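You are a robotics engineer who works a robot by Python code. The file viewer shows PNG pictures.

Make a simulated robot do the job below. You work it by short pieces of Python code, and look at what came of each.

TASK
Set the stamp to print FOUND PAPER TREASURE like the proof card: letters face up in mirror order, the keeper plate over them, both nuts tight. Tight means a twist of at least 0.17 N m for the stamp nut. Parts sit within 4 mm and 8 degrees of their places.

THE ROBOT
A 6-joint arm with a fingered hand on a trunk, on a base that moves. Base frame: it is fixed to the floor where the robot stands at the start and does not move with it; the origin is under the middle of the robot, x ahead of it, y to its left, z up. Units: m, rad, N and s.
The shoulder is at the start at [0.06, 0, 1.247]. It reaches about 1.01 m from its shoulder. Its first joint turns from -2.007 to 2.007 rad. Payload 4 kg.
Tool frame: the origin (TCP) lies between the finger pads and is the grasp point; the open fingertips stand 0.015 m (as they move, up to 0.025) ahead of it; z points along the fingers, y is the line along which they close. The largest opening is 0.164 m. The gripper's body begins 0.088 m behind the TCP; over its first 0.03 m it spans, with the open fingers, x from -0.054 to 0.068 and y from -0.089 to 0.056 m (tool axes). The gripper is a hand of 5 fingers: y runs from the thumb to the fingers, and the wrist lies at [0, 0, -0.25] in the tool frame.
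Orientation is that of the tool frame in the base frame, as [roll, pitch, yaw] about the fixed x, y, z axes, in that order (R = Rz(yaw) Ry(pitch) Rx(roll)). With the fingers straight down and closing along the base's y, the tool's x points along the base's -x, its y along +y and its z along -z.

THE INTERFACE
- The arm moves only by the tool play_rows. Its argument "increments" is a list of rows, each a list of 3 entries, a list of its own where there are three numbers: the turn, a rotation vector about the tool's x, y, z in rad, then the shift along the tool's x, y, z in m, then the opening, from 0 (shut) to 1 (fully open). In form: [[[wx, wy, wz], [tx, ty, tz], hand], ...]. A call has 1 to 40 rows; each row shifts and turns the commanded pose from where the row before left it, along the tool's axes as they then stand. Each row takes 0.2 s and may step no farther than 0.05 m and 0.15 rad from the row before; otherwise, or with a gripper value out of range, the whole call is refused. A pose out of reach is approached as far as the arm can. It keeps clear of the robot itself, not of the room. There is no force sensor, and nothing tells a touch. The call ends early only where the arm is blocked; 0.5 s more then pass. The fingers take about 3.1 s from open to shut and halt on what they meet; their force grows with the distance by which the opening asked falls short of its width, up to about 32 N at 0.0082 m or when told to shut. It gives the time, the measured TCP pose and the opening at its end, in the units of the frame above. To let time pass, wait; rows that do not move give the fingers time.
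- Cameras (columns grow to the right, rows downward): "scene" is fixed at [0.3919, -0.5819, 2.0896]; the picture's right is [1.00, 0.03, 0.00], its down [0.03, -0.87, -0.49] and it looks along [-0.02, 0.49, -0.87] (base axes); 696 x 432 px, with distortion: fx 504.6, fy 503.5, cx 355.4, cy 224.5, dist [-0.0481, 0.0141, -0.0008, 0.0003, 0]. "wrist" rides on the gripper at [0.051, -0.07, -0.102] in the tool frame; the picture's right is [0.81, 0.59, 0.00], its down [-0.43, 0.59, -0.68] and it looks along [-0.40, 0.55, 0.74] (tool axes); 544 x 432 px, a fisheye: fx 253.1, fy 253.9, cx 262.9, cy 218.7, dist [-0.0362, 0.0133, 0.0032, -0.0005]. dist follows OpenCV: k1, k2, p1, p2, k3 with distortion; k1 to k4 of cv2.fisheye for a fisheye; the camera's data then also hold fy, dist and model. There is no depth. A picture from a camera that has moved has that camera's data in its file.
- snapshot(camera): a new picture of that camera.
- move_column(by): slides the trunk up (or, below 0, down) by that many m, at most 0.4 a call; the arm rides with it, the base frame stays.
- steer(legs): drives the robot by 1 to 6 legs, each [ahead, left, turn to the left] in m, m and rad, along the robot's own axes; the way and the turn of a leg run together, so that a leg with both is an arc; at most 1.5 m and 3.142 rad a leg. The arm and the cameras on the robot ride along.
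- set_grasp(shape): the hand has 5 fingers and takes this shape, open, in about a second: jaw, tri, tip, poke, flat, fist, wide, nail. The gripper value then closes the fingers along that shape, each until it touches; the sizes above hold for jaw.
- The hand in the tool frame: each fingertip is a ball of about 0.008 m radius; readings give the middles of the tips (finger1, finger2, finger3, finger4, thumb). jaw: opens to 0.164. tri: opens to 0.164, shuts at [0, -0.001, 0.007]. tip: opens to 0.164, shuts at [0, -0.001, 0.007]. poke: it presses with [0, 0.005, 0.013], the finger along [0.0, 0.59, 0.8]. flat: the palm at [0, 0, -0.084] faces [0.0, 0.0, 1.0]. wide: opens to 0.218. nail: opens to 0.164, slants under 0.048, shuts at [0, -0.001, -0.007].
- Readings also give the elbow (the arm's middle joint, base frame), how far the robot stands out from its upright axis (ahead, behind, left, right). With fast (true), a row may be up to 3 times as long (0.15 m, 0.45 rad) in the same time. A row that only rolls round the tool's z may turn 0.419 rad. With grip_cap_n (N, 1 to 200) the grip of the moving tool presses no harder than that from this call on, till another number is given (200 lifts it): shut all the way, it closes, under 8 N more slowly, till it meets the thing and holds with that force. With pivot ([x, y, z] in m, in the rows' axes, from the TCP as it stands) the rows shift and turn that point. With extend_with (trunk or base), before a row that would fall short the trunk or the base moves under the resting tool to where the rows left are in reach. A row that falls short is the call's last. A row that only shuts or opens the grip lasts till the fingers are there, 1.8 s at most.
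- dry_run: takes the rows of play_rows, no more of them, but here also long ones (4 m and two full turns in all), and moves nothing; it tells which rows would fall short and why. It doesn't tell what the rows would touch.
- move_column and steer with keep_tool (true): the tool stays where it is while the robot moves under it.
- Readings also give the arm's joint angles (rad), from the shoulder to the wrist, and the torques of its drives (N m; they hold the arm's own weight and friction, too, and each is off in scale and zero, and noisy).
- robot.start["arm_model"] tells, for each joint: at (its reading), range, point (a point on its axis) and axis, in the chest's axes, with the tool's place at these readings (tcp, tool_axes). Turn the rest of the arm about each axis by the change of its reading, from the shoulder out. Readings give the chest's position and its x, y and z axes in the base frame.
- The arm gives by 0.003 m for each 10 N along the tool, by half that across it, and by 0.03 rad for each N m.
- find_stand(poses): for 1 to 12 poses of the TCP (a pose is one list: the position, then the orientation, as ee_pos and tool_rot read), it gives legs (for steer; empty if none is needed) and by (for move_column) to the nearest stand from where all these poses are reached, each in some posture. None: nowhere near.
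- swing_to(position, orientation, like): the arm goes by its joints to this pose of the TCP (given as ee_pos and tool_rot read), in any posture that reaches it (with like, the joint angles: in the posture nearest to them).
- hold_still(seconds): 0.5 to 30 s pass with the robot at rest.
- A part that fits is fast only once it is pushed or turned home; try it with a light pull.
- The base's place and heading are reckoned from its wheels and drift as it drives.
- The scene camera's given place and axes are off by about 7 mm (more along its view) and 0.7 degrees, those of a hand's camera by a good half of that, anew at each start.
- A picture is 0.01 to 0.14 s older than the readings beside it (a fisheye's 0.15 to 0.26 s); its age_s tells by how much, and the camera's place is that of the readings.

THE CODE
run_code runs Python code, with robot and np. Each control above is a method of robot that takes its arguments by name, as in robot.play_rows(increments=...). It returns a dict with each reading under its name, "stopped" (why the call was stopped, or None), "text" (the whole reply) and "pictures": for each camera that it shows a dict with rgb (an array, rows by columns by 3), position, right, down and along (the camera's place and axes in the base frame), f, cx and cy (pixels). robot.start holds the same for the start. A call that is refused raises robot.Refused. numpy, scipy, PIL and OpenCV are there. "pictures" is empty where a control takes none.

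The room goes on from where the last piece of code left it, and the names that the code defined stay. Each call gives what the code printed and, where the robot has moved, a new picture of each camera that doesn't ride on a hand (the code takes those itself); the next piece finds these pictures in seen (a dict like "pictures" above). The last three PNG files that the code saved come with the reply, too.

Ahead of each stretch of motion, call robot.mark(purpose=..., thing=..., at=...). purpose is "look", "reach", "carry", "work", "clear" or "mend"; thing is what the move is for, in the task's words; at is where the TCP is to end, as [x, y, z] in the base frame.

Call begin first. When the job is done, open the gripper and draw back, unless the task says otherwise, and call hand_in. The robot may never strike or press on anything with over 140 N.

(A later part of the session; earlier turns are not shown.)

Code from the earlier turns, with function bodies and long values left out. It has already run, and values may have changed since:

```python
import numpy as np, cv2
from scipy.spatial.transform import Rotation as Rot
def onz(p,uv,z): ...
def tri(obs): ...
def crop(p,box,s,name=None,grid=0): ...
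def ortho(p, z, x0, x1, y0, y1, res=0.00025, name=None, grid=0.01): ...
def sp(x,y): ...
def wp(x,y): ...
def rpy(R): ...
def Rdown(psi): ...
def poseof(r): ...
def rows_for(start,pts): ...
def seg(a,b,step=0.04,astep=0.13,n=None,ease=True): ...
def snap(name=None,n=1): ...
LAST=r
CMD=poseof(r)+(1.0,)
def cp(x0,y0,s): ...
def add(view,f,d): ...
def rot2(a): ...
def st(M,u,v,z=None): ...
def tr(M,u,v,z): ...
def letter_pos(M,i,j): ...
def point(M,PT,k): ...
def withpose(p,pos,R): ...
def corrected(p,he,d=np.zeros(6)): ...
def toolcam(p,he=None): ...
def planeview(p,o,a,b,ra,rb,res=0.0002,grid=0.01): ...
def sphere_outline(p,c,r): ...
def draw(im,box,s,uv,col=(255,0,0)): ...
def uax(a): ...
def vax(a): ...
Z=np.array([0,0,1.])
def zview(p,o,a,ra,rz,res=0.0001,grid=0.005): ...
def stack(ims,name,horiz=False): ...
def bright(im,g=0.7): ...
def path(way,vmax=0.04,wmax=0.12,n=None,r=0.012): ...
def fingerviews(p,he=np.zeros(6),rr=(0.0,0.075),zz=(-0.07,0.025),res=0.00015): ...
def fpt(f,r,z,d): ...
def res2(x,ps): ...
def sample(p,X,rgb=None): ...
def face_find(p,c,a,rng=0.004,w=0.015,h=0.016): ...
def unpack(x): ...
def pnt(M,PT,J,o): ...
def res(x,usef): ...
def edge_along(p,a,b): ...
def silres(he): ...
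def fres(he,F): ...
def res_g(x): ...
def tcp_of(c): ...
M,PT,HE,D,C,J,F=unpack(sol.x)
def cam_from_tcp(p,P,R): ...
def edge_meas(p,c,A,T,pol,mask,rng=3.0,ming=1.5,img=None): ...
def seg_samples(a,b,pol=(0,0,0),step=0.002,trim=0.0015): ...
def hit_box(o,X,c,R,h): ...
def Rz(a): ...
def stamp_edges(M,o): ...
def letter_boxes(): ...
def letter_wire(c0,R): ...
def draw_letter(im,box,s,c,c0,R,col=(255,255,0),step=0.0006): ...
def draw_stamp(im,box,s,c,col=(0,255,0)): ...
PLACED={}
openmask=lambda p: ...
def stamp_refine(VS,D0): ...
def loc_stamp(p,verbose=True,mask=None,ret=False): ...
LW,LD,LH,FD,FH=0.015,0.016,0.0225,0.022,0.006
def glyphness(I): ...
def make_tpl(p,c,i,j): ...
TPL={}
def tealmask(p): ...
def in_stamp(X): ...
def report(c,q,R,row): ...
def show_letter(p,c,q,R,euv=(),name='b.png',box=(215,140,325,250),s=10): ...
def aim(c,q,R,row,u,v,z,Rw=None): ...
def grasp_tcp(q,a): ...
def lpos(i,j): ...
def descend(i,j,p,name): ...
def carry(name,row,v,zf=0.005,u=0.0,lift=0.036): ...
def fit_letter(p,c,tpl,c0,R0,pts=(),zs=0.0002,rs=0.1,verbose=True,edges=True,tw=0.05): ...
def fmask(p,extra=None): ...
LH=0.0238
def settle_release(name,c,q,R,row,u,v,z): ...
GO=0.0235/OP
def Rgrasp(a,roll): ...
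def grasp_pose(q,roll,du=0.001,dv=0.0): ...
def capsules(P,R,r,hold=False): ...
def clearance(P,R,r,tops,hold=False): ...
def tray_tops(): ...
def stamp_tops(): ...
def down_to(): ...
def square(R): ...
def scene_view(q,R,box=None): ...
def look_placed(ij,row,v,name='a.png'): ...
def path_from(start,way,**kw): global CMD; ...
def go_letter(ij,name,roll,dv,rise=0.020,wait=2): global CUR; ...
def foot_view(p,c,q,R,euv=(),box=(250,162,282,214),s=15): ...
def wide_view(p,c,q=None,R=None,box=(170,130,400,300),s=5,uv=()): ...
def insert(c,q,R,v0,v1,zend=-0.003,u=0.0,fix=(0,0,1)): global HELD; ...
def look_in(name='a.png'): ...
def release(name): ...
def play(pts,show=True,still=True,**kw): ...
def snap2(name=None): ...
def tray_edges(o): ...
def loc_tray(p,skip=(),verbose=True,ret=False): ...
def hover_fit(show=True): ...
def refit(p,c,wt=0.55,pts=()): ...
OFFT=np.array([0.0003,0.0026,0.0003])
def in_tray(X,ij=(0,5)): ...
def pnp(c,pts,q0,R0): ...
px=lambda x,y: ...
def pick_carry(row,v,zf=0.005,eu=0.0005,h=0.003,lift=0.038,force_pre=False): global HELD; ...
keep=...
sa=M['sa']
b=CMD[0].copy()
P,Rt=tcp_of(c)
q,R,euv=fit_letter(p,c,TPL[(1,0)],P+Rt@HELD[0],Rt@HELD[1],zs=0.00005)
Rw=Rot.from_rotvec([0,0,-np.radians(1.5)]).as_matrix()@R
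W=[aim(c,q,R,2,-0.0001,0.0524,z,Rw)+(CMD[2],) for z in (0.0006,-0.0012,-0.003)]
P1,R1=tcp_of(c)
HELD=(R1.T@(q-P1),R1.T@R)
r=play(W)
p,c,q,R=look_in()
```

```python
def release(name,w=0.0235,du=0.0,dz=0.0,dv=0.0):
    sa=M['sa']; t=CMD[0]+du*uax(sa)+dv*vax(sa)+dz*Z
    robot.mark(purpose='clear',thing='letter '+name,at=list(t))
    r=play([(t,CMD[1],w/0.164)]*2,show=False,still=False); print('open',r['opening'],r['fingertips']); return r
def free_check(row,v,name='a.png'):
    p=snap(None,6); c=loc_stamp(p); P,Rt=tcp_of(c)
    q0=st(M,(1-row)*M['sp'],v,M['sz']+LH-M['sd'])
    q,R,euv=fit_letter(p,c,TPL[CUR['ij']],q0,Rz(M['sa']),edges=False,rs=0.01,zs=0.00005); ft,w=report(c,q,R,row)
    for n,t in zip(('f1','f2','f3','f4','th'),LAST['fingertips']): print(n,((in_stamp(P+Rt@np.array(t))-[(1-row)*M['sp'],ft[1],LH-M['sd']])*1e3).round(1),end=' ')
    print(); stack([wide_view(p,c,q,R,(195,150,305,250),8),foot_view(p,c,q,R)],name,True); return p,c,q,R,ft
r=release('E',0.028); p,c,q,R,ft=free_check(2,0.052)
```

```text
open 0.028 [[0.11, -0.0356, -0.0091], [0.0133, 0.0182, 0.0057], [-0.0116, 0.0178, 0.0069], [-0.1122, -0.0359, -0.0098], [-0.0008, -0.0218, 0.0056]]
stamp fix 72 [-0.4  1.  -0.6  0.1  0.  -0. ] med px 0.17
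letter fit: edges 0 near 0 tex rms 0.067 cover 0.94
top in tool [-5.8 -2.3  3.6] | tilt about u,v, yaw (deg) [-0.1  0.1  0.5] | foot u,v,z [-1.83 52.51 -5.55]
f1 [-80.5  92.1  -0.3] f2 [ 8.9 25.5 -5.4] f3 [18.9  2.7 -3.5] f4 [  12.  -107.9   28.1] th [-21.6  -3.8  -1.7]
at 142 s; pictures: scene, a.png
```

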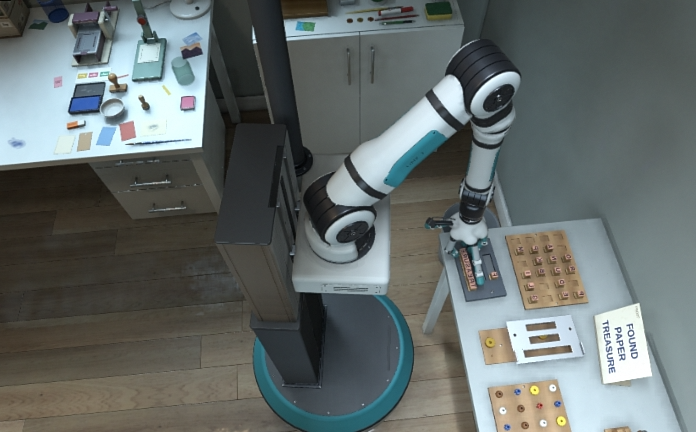

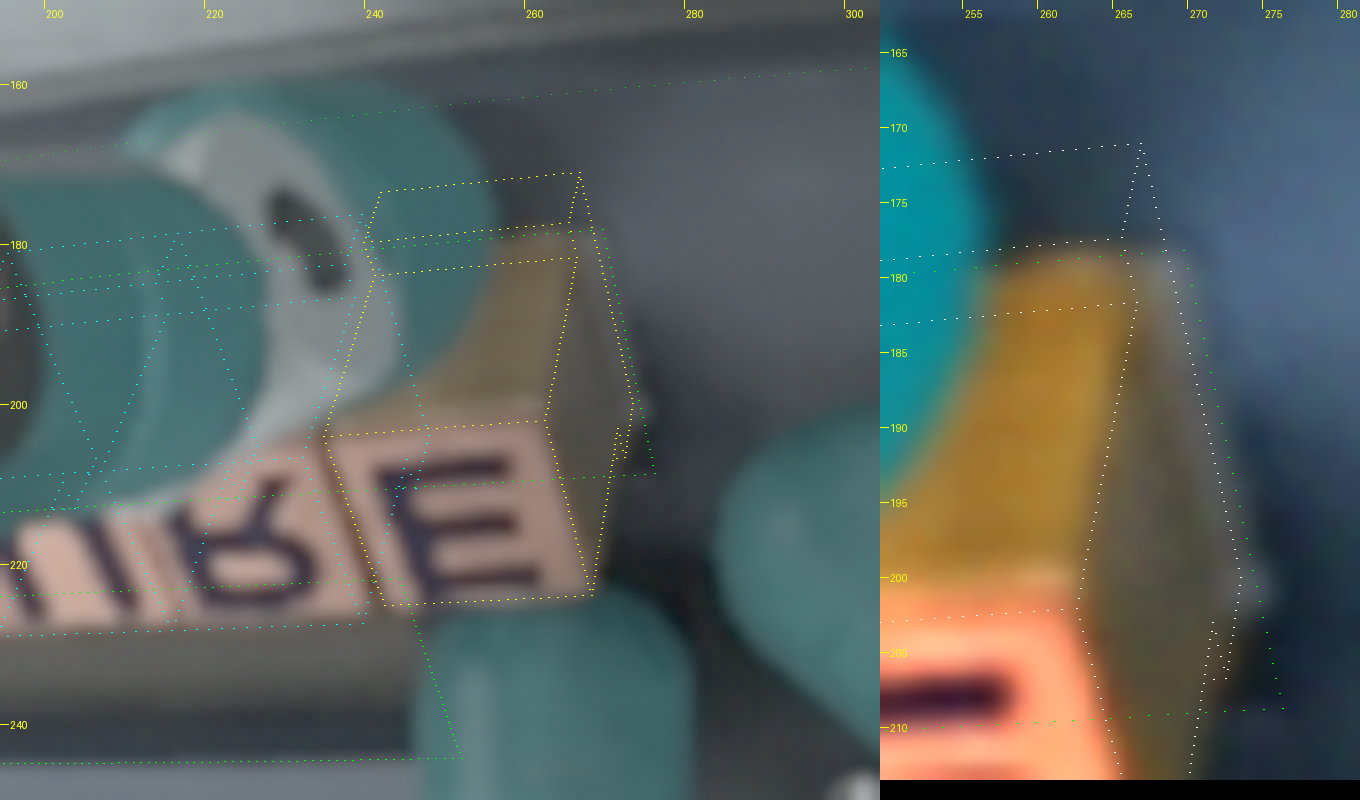

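```python
PLACED[(2,7)]=0.0525
import dis,io
for n in ('go_letter','down_to'):
    f=globals()[n]; out=[]
    for ins in dis.get_instructions(f):
        if ins.opname in ('RESUME','PUSH_NULL','PRECALL','CACHE','POP_TOP'): continue
        out.append((ins.argrepr or ins.opname) if ins.opname.startswith(('LOAD','BINARY_OP')) else ins.opname[:9]+(':'+ins.argrepr if ins.argrepr else ''))
    print(n,' '.join(o.replace('NULL + ','').replace('NULL|self + ','.') for o in out),'\n')
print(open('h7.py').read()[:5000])
```

```text
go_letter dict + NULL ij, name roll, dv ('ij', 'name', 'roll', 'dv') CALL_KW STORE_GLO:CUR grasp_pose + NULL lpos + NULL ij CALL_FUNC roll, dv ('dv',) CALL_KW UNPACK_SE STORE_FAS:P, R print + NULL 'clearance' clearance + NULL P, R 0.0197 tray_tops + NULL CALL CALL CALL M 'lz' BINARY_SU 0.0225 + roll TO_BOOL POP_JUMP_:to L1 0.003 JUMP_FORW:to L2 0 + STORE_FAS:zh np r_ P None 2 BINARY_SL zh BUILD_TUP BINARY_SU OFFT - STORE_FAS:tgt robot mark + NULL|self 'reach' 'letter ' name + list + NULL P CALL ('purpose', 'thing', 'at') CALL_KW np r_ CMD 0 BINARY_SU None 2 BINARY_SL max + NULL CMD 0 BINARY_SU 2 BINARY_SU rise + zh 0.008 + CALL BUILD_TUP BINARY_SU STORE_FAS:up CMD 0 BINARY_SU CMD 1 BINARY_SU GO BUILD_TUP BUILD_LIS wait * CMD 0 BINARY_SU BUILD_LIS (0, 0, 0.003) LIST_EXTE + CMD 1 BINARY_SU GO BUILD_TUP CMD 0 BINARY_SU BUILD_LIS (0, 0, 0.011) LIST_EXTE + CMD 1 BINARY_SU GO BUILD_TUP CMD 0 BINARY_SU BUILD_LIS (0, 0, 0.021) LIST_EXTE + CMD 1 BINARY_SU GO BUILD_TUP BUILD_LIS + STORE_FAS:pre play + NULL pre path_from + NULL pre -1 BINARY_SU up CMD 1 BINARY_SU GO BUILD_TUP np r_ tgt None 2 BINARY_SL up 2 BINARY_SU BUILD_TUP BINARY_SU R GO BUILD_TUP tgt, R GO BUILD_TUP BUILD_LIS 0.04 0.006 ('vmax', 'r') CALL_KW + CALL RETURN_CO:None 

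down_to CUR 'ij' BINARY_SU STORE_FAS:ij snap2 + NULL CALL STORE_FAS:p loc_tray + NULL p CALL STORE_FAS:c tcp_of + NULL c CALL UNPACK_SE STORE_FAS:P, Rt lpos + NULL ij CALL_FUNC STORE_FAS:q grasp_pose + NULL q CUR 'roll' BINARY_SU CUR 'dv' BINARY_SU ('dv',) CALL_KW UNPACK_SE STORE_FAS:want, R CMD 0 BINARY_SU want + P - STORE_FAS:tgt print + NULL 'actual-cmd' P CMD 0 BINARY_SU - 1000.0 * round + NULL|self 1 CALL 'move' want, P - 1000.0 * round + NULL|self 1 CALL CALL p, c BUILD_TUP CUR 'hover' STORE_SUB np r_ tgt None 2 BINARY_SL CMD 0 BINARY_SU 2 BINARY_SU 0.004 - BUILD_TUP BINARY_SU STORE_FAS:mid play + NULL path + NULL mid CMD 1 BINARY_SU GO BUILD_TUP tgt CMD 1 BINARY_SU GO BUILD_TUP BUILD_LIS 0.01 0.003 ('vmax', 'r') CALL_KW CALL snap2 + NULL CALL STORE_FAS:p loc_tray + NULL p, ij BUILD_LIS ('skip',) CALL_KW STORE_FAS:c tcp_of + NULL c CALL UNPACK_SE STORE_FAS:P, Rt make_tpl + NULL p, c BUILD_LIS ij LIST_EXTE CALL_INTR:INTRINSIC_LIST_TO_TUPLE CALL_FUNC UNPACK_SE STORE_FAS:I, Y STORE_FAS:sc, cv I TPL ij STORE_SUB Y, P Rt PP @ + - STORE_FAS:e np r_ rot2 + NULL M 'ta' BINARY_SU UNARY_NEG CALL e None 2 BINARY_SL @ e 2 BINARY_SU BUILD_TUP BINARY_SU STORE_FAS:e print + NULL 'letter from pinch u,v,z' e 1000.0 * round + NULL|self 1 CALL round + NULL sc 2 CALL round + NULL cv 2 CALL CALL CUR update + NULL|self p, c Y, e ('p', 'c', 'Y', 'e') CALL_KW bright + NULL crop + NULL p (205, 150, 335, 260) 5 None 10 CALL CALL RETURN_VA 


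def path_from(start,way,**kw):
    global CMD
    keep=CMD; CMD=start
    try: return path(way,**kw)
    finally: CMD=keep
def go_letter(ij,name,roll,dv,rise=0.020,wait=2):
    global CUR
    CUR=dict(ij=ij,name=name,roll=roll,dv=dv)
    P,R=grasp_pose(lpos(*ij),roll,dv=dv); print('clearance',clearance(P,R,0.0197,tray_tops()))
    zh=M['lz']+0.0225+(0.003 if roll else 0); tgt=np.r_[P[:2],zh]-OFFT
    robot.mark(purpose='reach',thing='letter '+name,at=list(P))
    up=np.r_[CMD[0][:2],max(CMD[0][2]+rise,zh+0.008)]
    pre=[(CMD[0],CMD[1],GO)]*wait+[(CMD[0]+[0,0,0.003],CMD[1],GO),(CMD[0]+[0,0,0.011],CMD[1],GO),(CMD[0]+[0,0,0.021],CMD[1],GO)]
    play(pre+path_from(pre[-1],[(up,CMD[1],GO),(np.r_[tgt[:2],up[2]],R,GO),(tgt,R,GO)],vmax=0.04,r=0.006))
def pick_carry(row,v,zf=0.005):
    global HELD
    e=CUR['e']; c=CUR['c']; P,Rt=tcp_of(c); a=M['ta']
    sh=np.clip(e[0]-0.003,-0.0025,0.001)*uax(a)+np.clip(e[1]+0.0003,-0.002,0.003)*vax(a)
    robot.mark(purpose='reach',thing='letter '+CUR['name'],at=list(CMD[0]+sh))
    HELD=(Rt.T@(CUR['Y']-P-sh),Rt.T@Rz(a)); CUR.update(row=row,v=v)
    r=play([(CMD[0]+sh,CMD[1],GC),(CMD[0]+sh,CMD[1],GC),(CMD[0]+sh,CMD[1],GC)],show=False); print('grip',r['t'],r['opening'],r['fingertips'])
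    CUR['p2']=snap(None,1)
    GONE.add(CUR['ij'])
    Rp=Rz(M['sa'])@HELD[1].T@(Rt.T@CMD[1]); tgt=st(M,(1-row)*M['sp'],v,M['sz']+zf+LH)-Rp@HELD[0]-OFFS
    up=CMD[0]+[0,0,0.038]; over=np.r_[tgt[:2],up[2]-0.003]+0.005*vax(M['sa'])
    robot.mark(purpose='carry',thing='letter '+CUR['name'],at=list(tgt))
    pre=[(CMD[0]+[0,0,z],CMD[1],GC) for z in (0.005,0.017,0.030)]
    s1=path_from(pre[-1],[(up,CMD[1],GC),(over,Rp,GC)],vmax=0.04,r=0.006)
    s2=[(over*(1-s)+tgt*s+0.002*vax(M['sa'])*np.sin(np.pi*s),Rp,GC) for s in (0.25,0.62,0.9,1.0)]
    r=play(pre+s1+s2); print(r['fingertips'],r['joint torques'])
at 142 s; pictures: none, as the robot has not moved
```

```python
def go_letter(ij,name,roll,dv,rise=0.020,du=0.0):
    global CUR
    CUR=dict(ij=ij,name=name,roll=roll,dv=dv); g=CMD[2]
    P,R=grasp_pose(lpos(*ij),roll,dv=dv); print('clearance',clearance(P,R,0.0197,tray_tops()))
    zh=M['lz']+0.0225+(0.003 if roll else 0); tgt=np.r_[P[:2],zh]-OFFT
    robot.mark(purpose='reach',thing='letter '+name,at=list(P))
    b=CMD[0]+du*uax(M['sa']); up=np.r_[b[:2],max(CMD[0][2]+rise,zh+0.008)]
    pre=[(b+[0,0,z],CMD[1],g) for z in (0.003,0.011,0.021)]
    r=play(pre+path_from(pre[-1],[(up,CMD[1],g),(np.r_[tgt[:2],up[2]],R,GO),(tgt,R,GO)],vmax=0.04,r=0.006)); print(r['fingertips'])
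    ok=abs(r['fingertips'][4][1])>0.0188 and abs(r['fingertips'][3][0])>0.107
    return ok
_pf=path_from
def path_from(start,way,**kw):
    pts=_pf(start,way,**kw); g0,g1=start[2],way[-1][2]
    return [(a,b,g0 if k==0 else g1) for k,(a,b,_) in enumerate(pts)]
ok=go_letter((0,5),'P',0,0); print(ok)
p=snap(None,3); stack([crop(p,(0,0,544,432),2)],'a.png',True)
```

```text
clearance [('t', (1, 5), 2.9), ('f3', (0, 5), 1.8)]
t 145.4 pos [ 0.9638 -0.0675  0.8517] err mm [2.3 1.1 1.2] rot err [-0.0033 -0.0046 -0.0016] open 0.0225
[[0.1134, -0.037, -0.0111], [0.0117, 0.0159, 0.0075], [-0.0121, 0.0153, 0.006], [-0.113, -0.0369, -0.0113], [0.0004, -0.0191, 0.0065]]
True
at 145 s; pictures: scene, a.png
```

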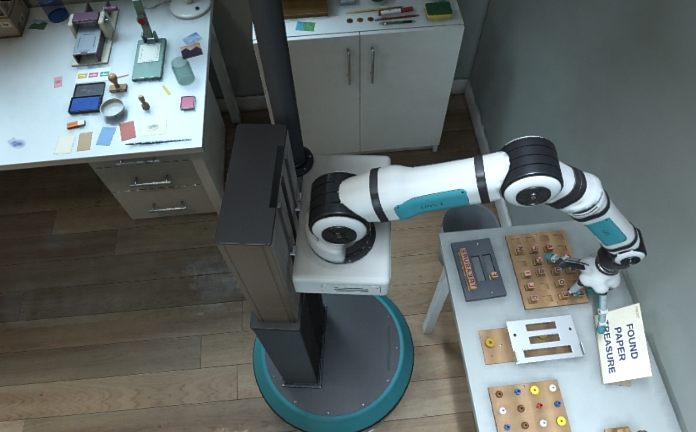

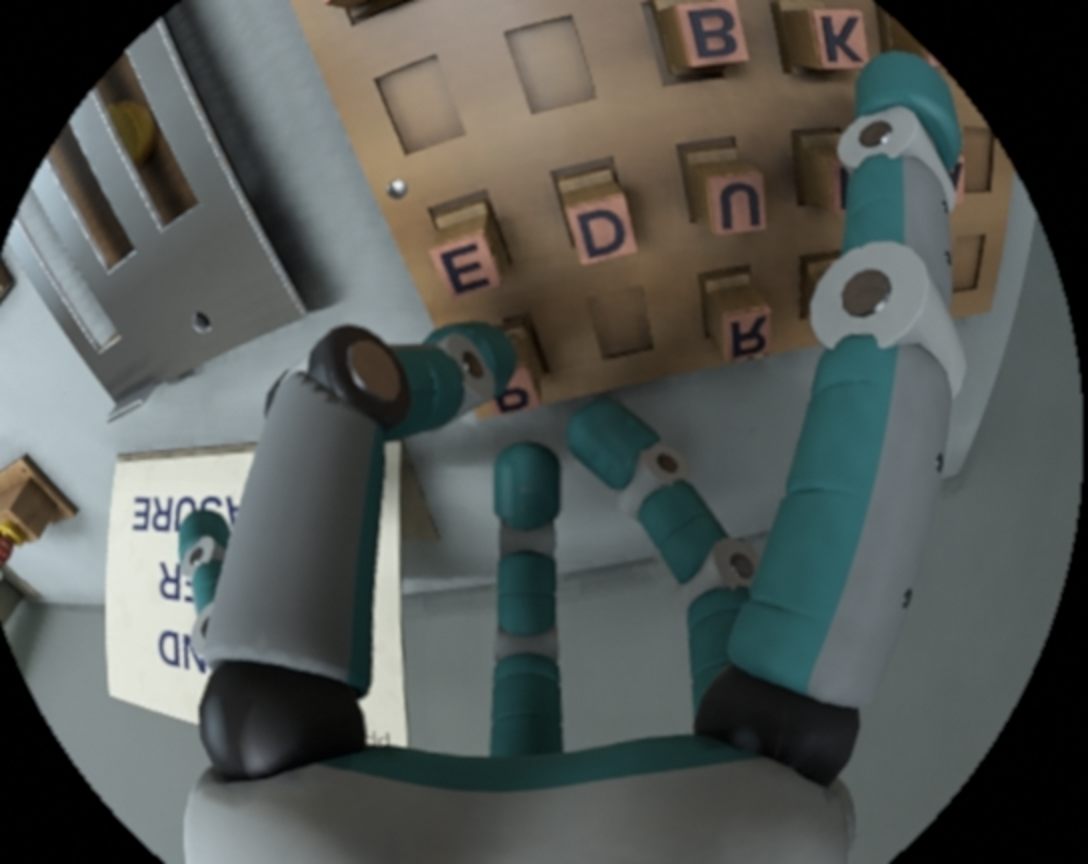

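```python
im=down_to()
s=seen['scene']
stack([im,crop(s,(440,225,620,320),6)],'a.png',True)
```

```text
tray fix 5 43 [-0.7  1.  -1.2  1.1 -0.3 -0.9] med 0.16
actual-cmd [ 0.5  2.2 -0.8] move [ -0.2   0.4 -18.4]
t 146.8 pos [ 0.9619 -0.0657  0.8312] err mm [ 0.7  2.6 -0.9] rot err [-0.0037 -0.0037 -0.0016] open 0.0225
tray fix 4 37 [ 0.1  0.1 -0.4  0.4 -0.2 -0.7] med 0.19
letter from pinch u,v,z [ 2.  -2.5  3.4] 0.82 0.02
at 147 s; pictures: scene, a.png
```

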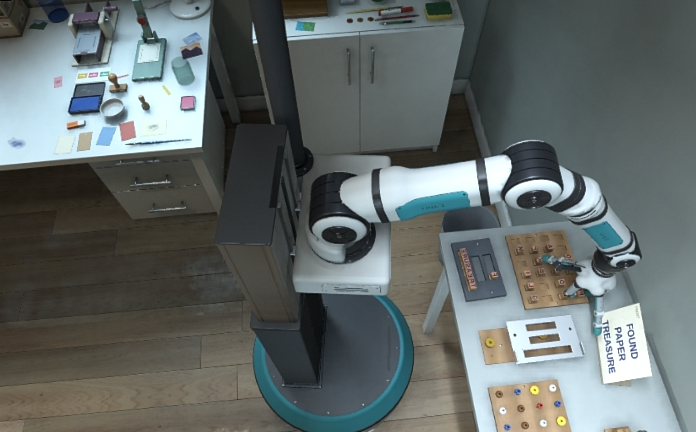

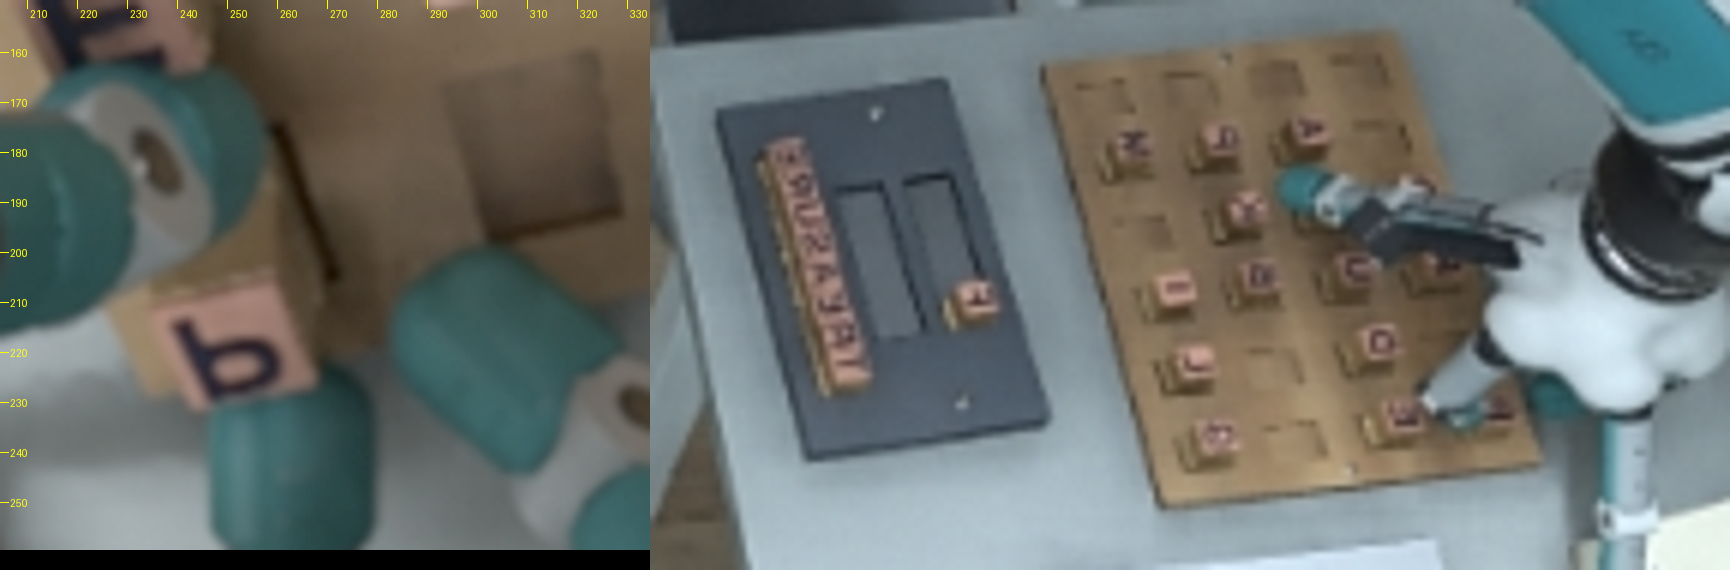

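```python
pick_carry(1,-0.012,h=0.0025); p,c,q,R=hover_fit()
P,Rt=tcp_of(c); print(clearance(P,Rt,0.0165,stamp_tops(),True))
for uv in ((477.0,243.3),(491.7,291.7)): print([ (in_stamp(onz(C['S'],uv,M['sz']+z).ravel())*1e3).round(1) for z in (0.004,0.012)])
```

```text
grip 147.9 0.0193 [[0.1061, -0.0344, -0.005], [0.0058, 0.0062, 0.0014], [-0.008, 0.0132, 0.0052], [-0.1061, -0.0348, -0.006], [0.0002, -0.0114, 0.003]]
t 152.0 pos [ 0.7003 -0.0079  0.8433] err mm [1.6 1.7 1.4] rot err [-0.0028 -0.0011 -0.0033] open 0.0169
[[0.1004, -0.0324, -0.0002], [0.0063, 0.0094, 0.0035], [-0.0093, 0.0116, 0.0049], [-0.0891, -0.0292, 0.0046], [0.0002, -0.013, 0.0058]] [1.16, -17.04, -0.44, -3.65, 0.19, 0.0, -0.19]
stamp fix 47 [-0.3  1.3 -0.7  0.1  0.1 -0. ] med px 0.18
actual-cmd [0.6 4.1 1.3] expected top in tool [-6.2  0.4  2.2] open 0.0169
letter fit: edges 26 near 6 tex rms 0.086 cover 0.48
top in tool [-5.4 -1.4  2.2] | tilt about u,v, yaw (deg) [ 2.9 -2.8 -3.1] | foot u,v,z [  0.91 -10.38   7.  ]
top.n 0.67 -> thumb says dz 1.97
letter fit: edges 25 near 6 tex rms 0.078 cover 0.5
top in tool [-6.  -0.7  3.3] | tilt about u,v, yaw (deg) [ 3.4 -1.9 -3.7] | foot u,v,z [  1.49 -10.54   5.91]
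[]
[array([16.1, 73.6,  4. ]), array([13.4, 69.8, 12. ])]
[array([ 17.6, -75.9,   4. ]), array([ 14.9, -78.7,  12. ])]
at 152 s; pictures: scene, a.png
```

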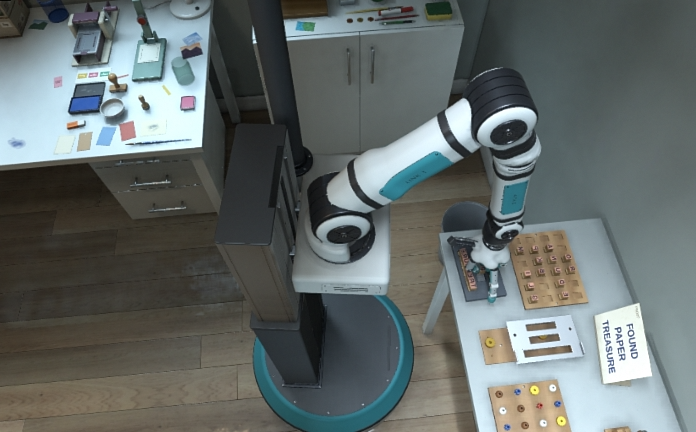

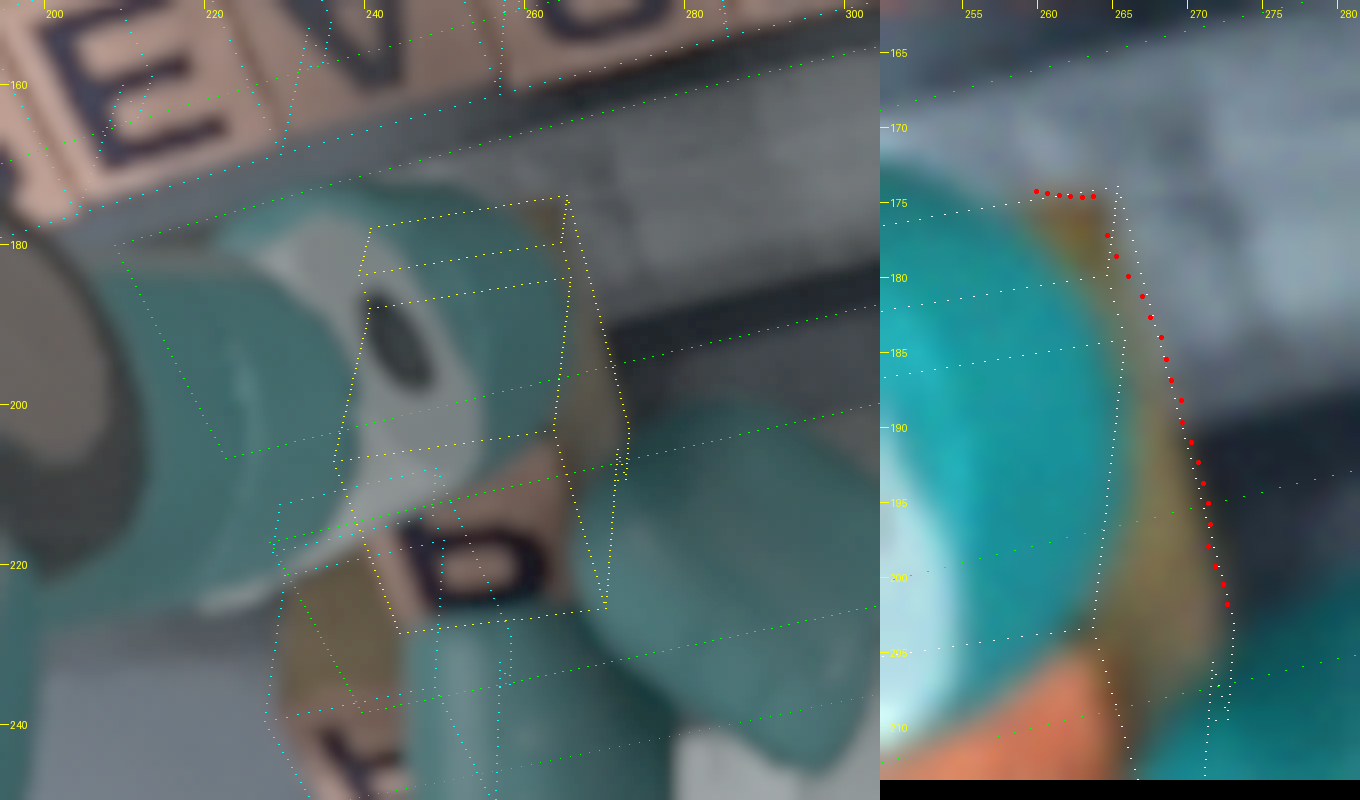

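```python
STUD=[np.array([0.017,0.075]),np.array([0.017,-0.075])]
def insert(c,q,R,v0,v1,zend=-0.0026,u=0.0002,fix=(0,0,1),dry=False):
    global HELD
    row=CUR['row']; w=Rot.from_matrix(Rz(M['sa']).T@R).as_rotvec(); wr=w*(1-np.array(fix)); Rw=Rz(M['sa'])@Rot.from_rotvec(wr).as_matrix()
    du=-np.clip(wr[1]*0.006,-0.0004,0.0004); z0=in_stamp(q-R[:,2]*LH)[2]
    W=[aim(c,q,R,row,u+du+0.0003,v0,min(z0-0.001,0.0035),Rw),aim(c,q,R,row,u+du+0.0003,v0,0.0012,Rw),aim(c,q,R,row,u,v0,-0.0008,Rw),aim(c,q,R,row,u-0.0005,v0,zend,Rw)]
    n=int(np.ceil(abs(v1-v0)/0.004-1e-6))
    for k in range(1,n+1): W.append(aim(c,q,R,row,u-0.0002,v0+(v1-v0)*k/n,zend,Rw))
    Po,Ro=tcp_of(c)
    for a in (W[3],W[-1]):
        Pa=a[0]+Po-CMD[0]; Ra=a[1]@CMD[1].T@Ro; f4=in_stamp(Pa+Ra@np.array([-0.089,-0.029,0.0047]))
        print('clear',clearance(Pa,Ra,0.0165,stamp_tops(),True),'f4',(f4*1e3).round(0),'stud gap',round(np.linalg.norm(f4-np.r_[STUD[1],min(f4[2],0.012)])*1e3-11,1))
    if dry: return
    robot.mark(purpose='carry',thing='letter '+CUR['name'],at=list(W[-1][0]))
    HELD=(Ro.T@(q-Po),Ro.T@R); g=CMD[2]
    pts=[a+(g,) for a in W]
    if np.linalg.norm(W[0][0]-CMD[0])>0.004: pts=[seg(CMD,pts[0],n=2)[0]]+pts
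    r=play(pts); print(r['joint torques']); return r
r=insert(c,q,R,-0.012,-0.012); p,c,q,R=look_in()
```

```text
clear [('t', (2, 2), -1.4), ('t', (2, 3), -1.8)] f4 [   4. -101.   20.] stud gap 19.0
clear [('t', (2, 2), -1.4), ('t', (2, 3), -1.8)] f4 [   4. -101.   20.] stud gap 19.0
t 153.5 pos [ 0.6982 -0.0093  0.8344] err mm [1.3 2.2 1. ] rot err [ 0.0023 -0.0059 -0.001 ] open 0.0173
[1.11, -16.62, 0.07, -3.08, 0.21, 0.1, -0.19]
stamp fix 33 [-0.6 -0.5 -0.9  0.   0.1 -0. ] med px 0.28
actual-cmd [ 0.7  3.3 -0.2]
if rigid: top in tool [-6.  -0.7  3.3] | tilt about u,v, yaw (deg) [ 3.8 -2.3  0.3] | foot u,v,z [ -0.06 -12.62  -4.14]
letter fit: edges 0 near 0 tex rms 0.075 cover 0.51
seen:     top in tool [-5.9 -0.9  3.3] | tilt about u,v, yaw (deg) [ 4.  -2.3  0.4] | foot u,v,z [ -0.31 -12.59  -4.14]
at 153 s; pictures: scene, a.png
```

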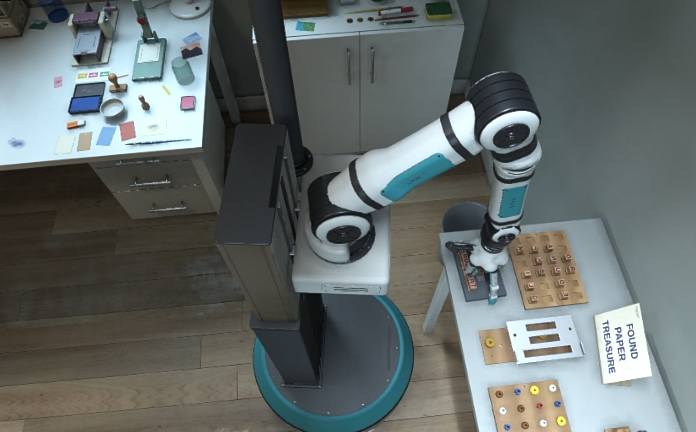

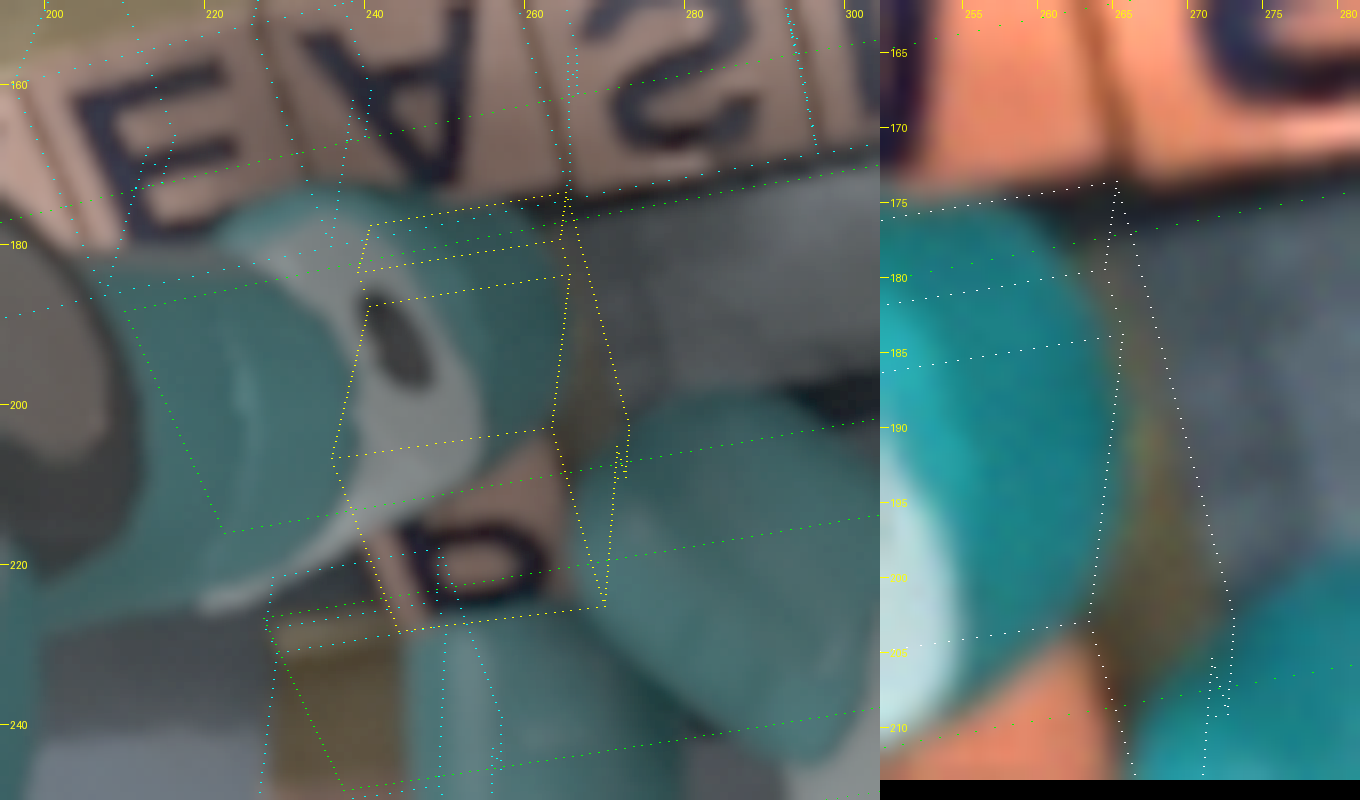

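```python
def release(name,w=0.027,du=0.003,dz=0.001):
    sa=M['sa']; b=CMD[0].copy(); t=b+du*uax(sa)+dz*Z; g=w/0.164
    robot.mark(purpose='clear',thing='letter '+name,at=list(t))
    r=play([(b+0.15*(t-b),CMD[1],g),(t,CMD[1],g)],show=False); print('open',r['t'],r['opening'],r['fingertips']); return r
r=release('P'); p,c,q,R,ft=free_check(1,-0.0126)
```

```text
open 155.4 0.0266 [[0.1, -0.0328, 0.0], [0.0095, 0.0133, 0.0057], [-0.0107, 0.0165, 0.0064], [-0.0923, -0.03, 0.0046], [0.0001, -0.0214, 0.0062]]
stamp fix 35 [-0.5  0.  -1.3  0.   0.1 -0. ] med px 0.12
letter fit: edges 0 near 0 tex rms 0.066 cover 0.96
top in tool [-3.4 -2.9  5.3] | tilt about u,v, yaw (deg) [-0.1  0.3  0.6] | foot u,v,z [ -1.16 -13.22  -5.55]
f1 [-68.5  84.    4.9] f2 [ 8.9 18.2 -0.3] f3 [19.7  0.8 -1. ] f4 [  8.2 -92.4   0.8] th [-19.5  -3.8  -1. ]
at 156 s; pictures: scene, a.png
```

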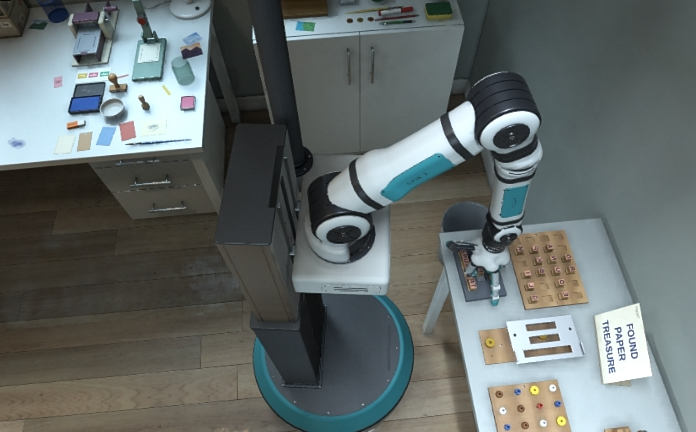

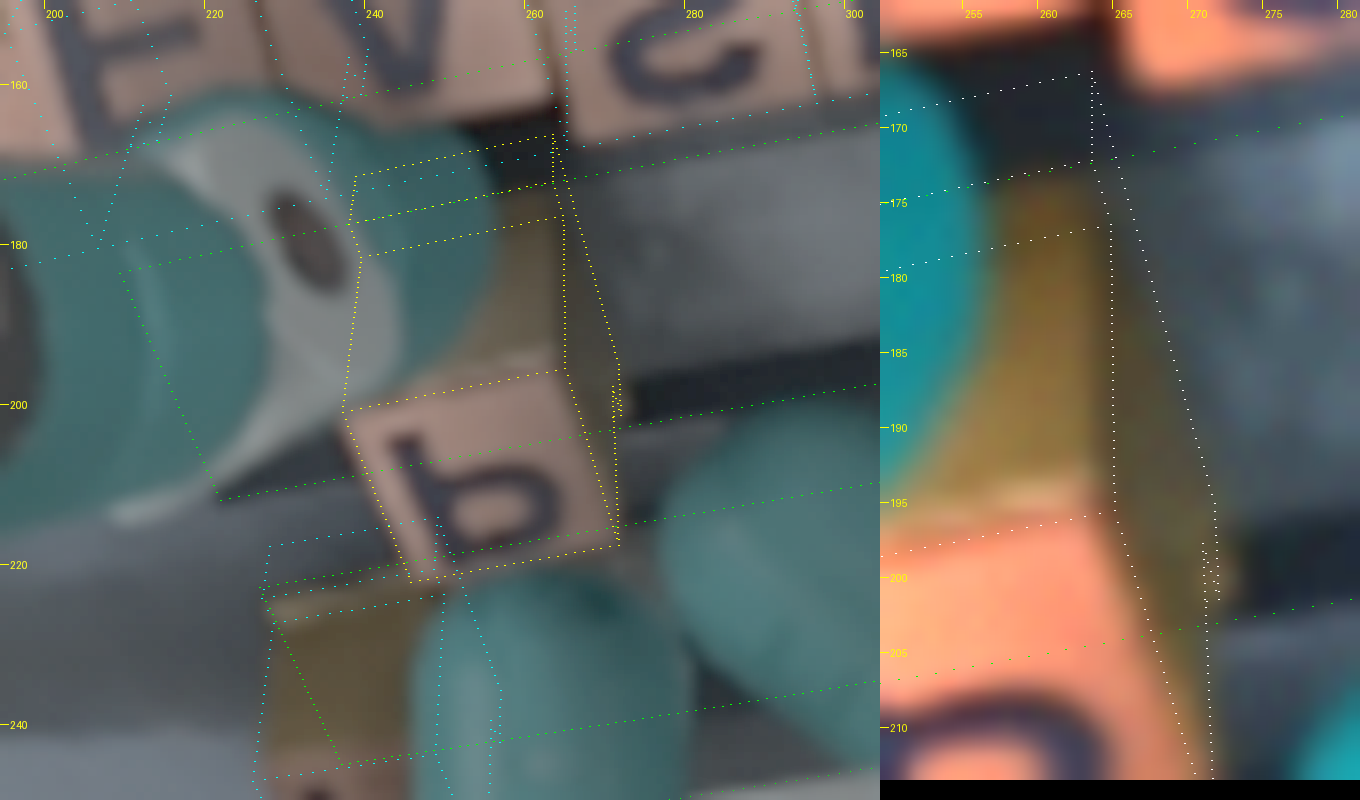

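```python
PLACED[(1,0)]=-0.0132
ok=go_letter((1,1),'A',6,0,du=0.001); print(ok)
p=snap(None,3); stack([crop(p,(0,0,544,432),2)],'a.png',True)
```

```text
clearance [('t', (2, 1), 2.8), ('f3', (1, 1), 1.8)]
t 158.5 pos [0.9007 0.0695 0.8551] err mm [1.  0.4 1.6] rot err [-0.0042 -0.0006  0.0005] open 0.0249
[[0.1119, -0.0365, -0.0107], [0.0113, 0.0157, 0.0058], [-0.0125, 0.0162, 0.0058], [-0.11, -0.035, -0.0076], [-0.0002, -0.0192, 0.0057]]
True
at 159 s; pictures: scene, a.png
```

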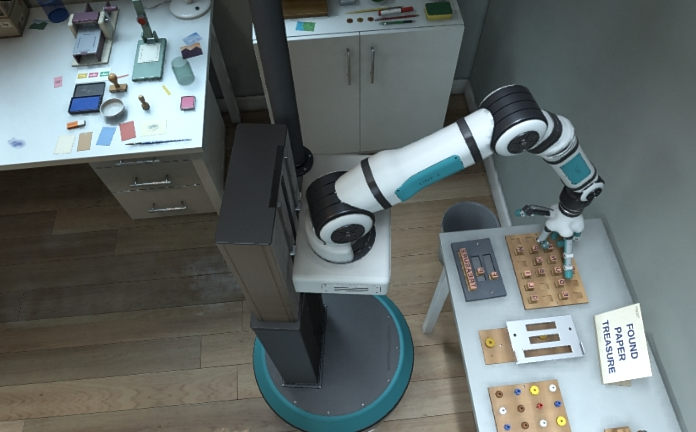

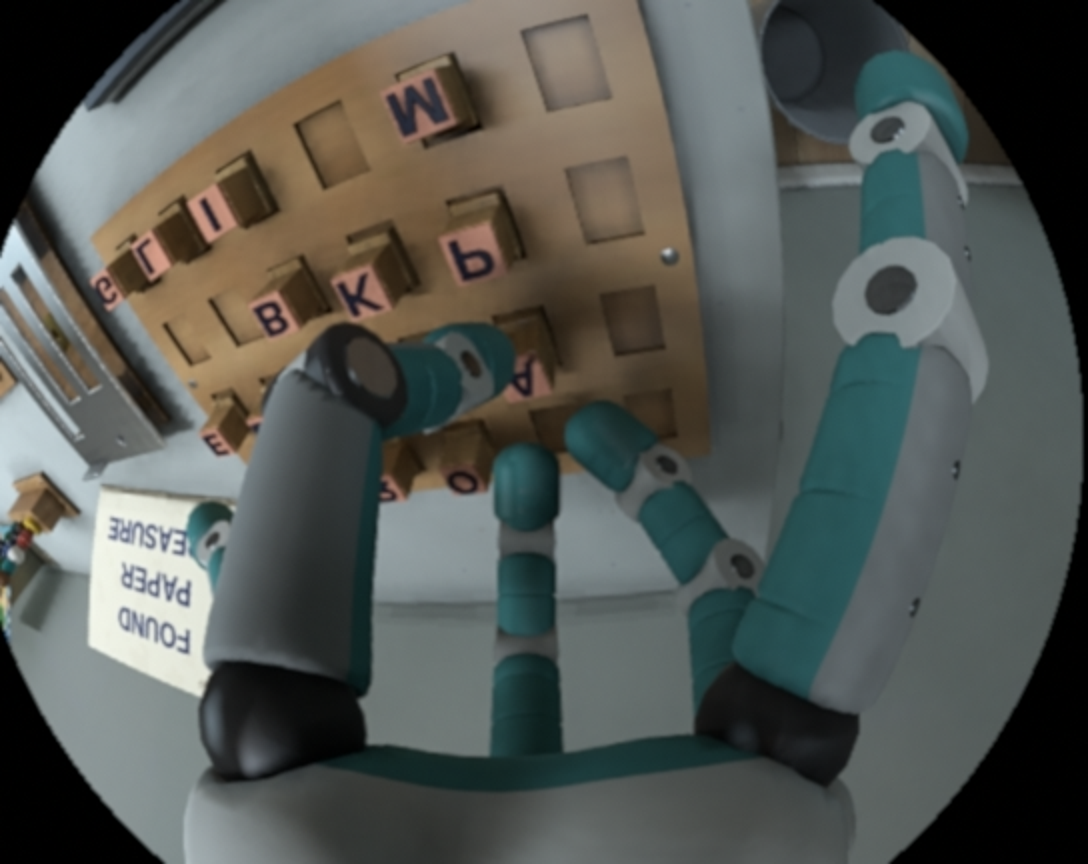

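```python
im=down_to()
s=seen['scene']
stack([im,crop(s,(440,225,620,320),6)],'a.png',True)
```

```text
tray fix 8 87 [-0.4 -0.  -0.3  0.3  0.1 -0.7] med 0.22
actual-cmd [0.1 2.1 0.7] move [  0.2   0.5 -23.5]
t 159.8 pos [0.9008 0.0717 0.8308] err mm [0.9 2.1 0.8] rot err [-0.0042 -0.0006  0.0005] open 0.0249
tray fix 5 83 [ 0.9 -0.7 -0.7  0.4  0.3 -0.4] med 0.21
letter from pinch u,v,z [0.3 0.2 3. ] 0.77 0.0
at 160 s; pictures: scene, a.png
```

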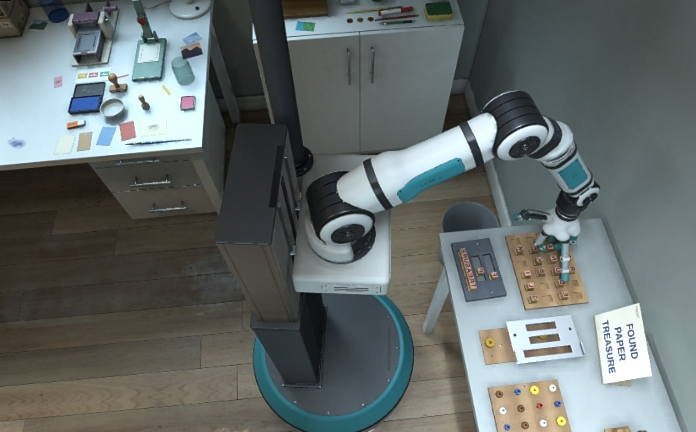

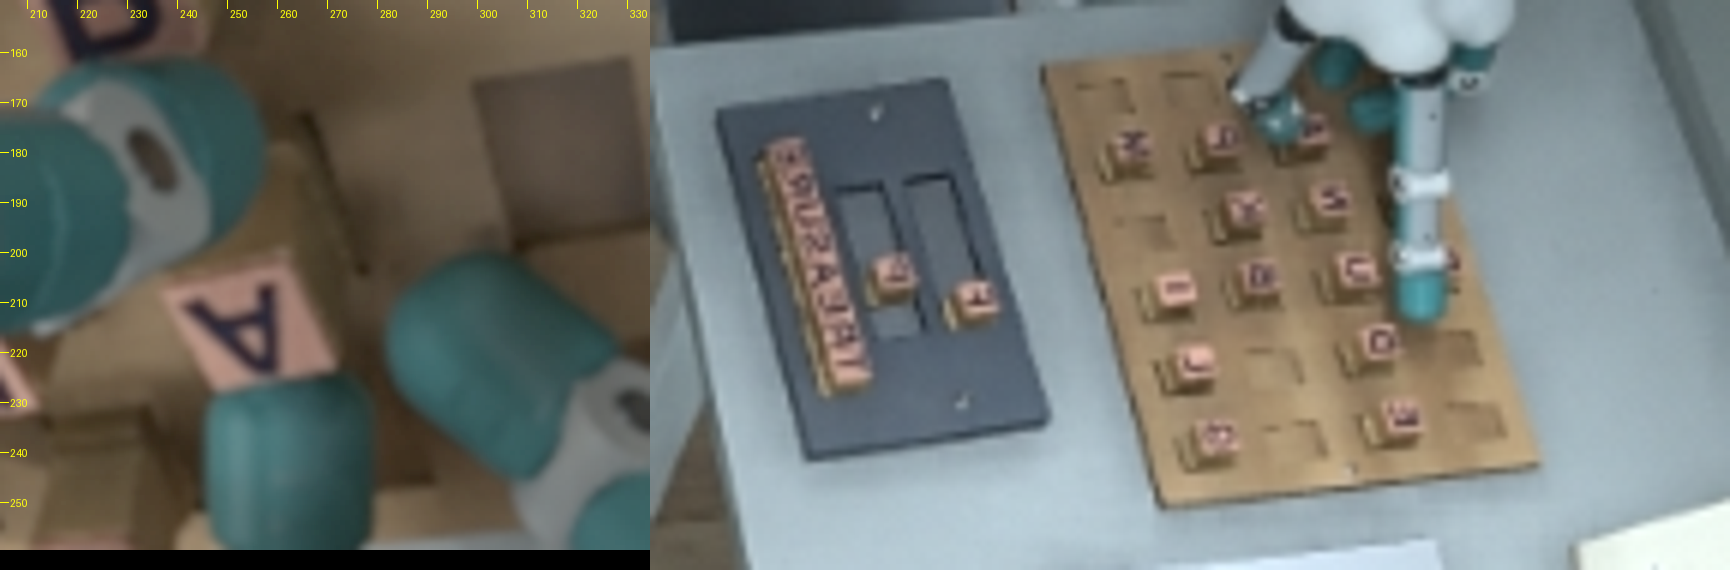

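```python
pick_carry(1,0.0062,h=0.0025); p,c,q,R=hover_fit(); insert(c,q,R,0.0048,-0.012,zend=-0.002,dry=True)
```

```text
grip 161.3 0.0161 [[0.0975, -0.0313, 0.0023], [0.0077, 0.0083, 0.0037], [-0.009, 0.0121, 0.0054], [-0.0991, -0.0325, 0.0004], [0.0003, -0.0129, 0.005]]
t 165.2 pos [0.6969 0.0088 0.8417] err mm [1.6 0.5 0.9] rot err [-0.0039  0.0028 -0.0054] open 0.0152
[[0.0892, -0.0292, 0.0047], [0.0071, 0.0093, 0.0041], [-0.0085, 0.0117, 0.007], [-0.0903, -0.0292, 0.0052], [0.0, -0.0137, 0.0061]] [1.11, -17.09, -0.36, -3.23, 0.19, 0.23, -0.19]
stamp fix 34 [-1.  -0.7 -0.4  0.   0.  -0. ] med px 0.09
actual-cmd [0.  2.6 0. ] expected top in tool [-6.   0.4  1.7] open 0.0152
letter fit: edges 22 near 3 tex rms 0.066 cover 0.8
top in tool [-6.  -1.3  1.8] | tilt about u,v, yaw (deg) [-1.7 -1.2 -1.8] | foot u,v,z [-0.26  3.89  5.64]
top.n 0.91 -> thumb says dz 1.57
letter fit: edges 23 near 3 tex rms 0.059 cover 0.82
top in tool [-6.5 -0.6  2.7] | tilt about u,v, yaw (deg) [-1.5 -0.7 -2. ] | foot u,v,z [0.29 3.58 4.77]
clear [('t', (2, 3), 1.7), ('t', (2, 4), -1.5), ('t', (2, 5), 2.1)] f4 [  2. -81.  29.] stud gap 12.8
clear [('t', (2, 2), 0.6), ('t', (2, 3), -1.3), ('t', (1, 0), 1.4), ('f3', (1, 0), -2.1)] f4 [  2. -98.  29.] stud gap 21.5
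at 165 s; pictures: scene, a.png
```

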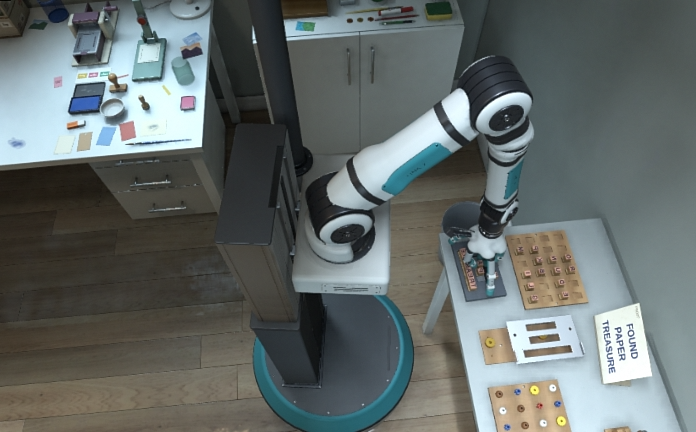

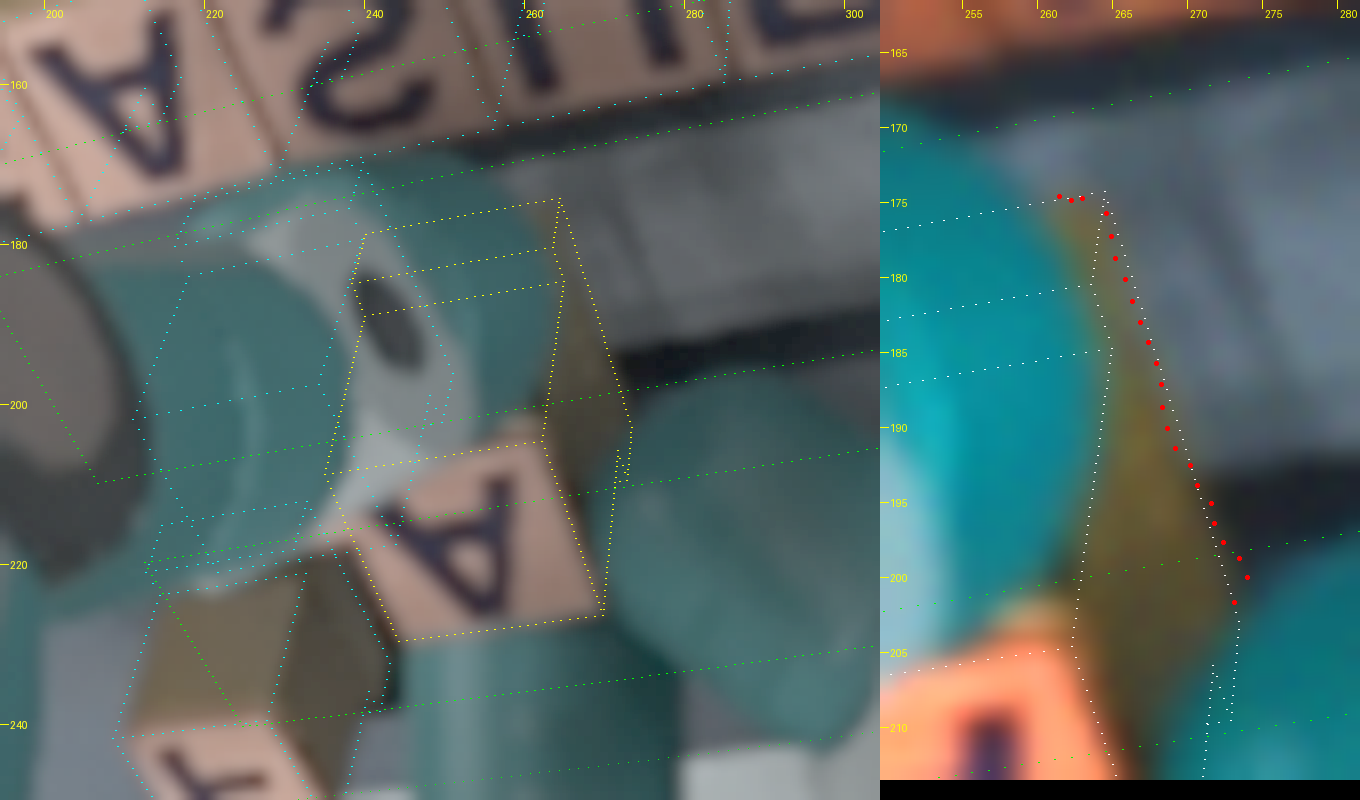

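```python
r=insert(c,q,R,0.0044,0.0044,zend=-0.0024); p,c,q,R=look_in()
```

```text
clear [('t', (2, 3), 1.2), ('t', (2, 4), -1.7), ('t', (2, 5), 2.3)] f4 [  2. -82.  29.] stud gap 12.6
clear [('t', (2, 3), 1.2), ('t', (2, 4), -1.7), ('t', (2, 5), 2.3)] f4 [  2. -82.  29.] stud gap 12.6
t 166.4 pos [0.697  0.0108 0.8337] err mm [2.6 1.9 0. ] rot err [ 0.0001 -0.0001 -0.004 ] open 0.015
[1.63, -16.06, -0.2, -3.26, 0.0, 0.09, -0.08]
stamp fix 22 [-0.9  1.6 -1.3  0.   0.1  0. ] med px 0.1
actual-cmd [0.  3.7 0.7]
if rigid: top in tool [-6.5 -0.6  2.7] | tilt about u,v, yaw (deg) [-1.3 -1.1  0.2] | foot u,v,z [ 0.12  5.59 -1.79]
letter fit: edges 0 near 0 tex rms 0.065 cover 0.81
seen:     top in tool [-6.5 -0.6  2.7] | tilt about u,v, yaw (deg) [-0.7 -0.7 -0. ] | foot u,v,z [-0.01  5.81 -1.82]
at 166 s; pictures: scene, a.png
```

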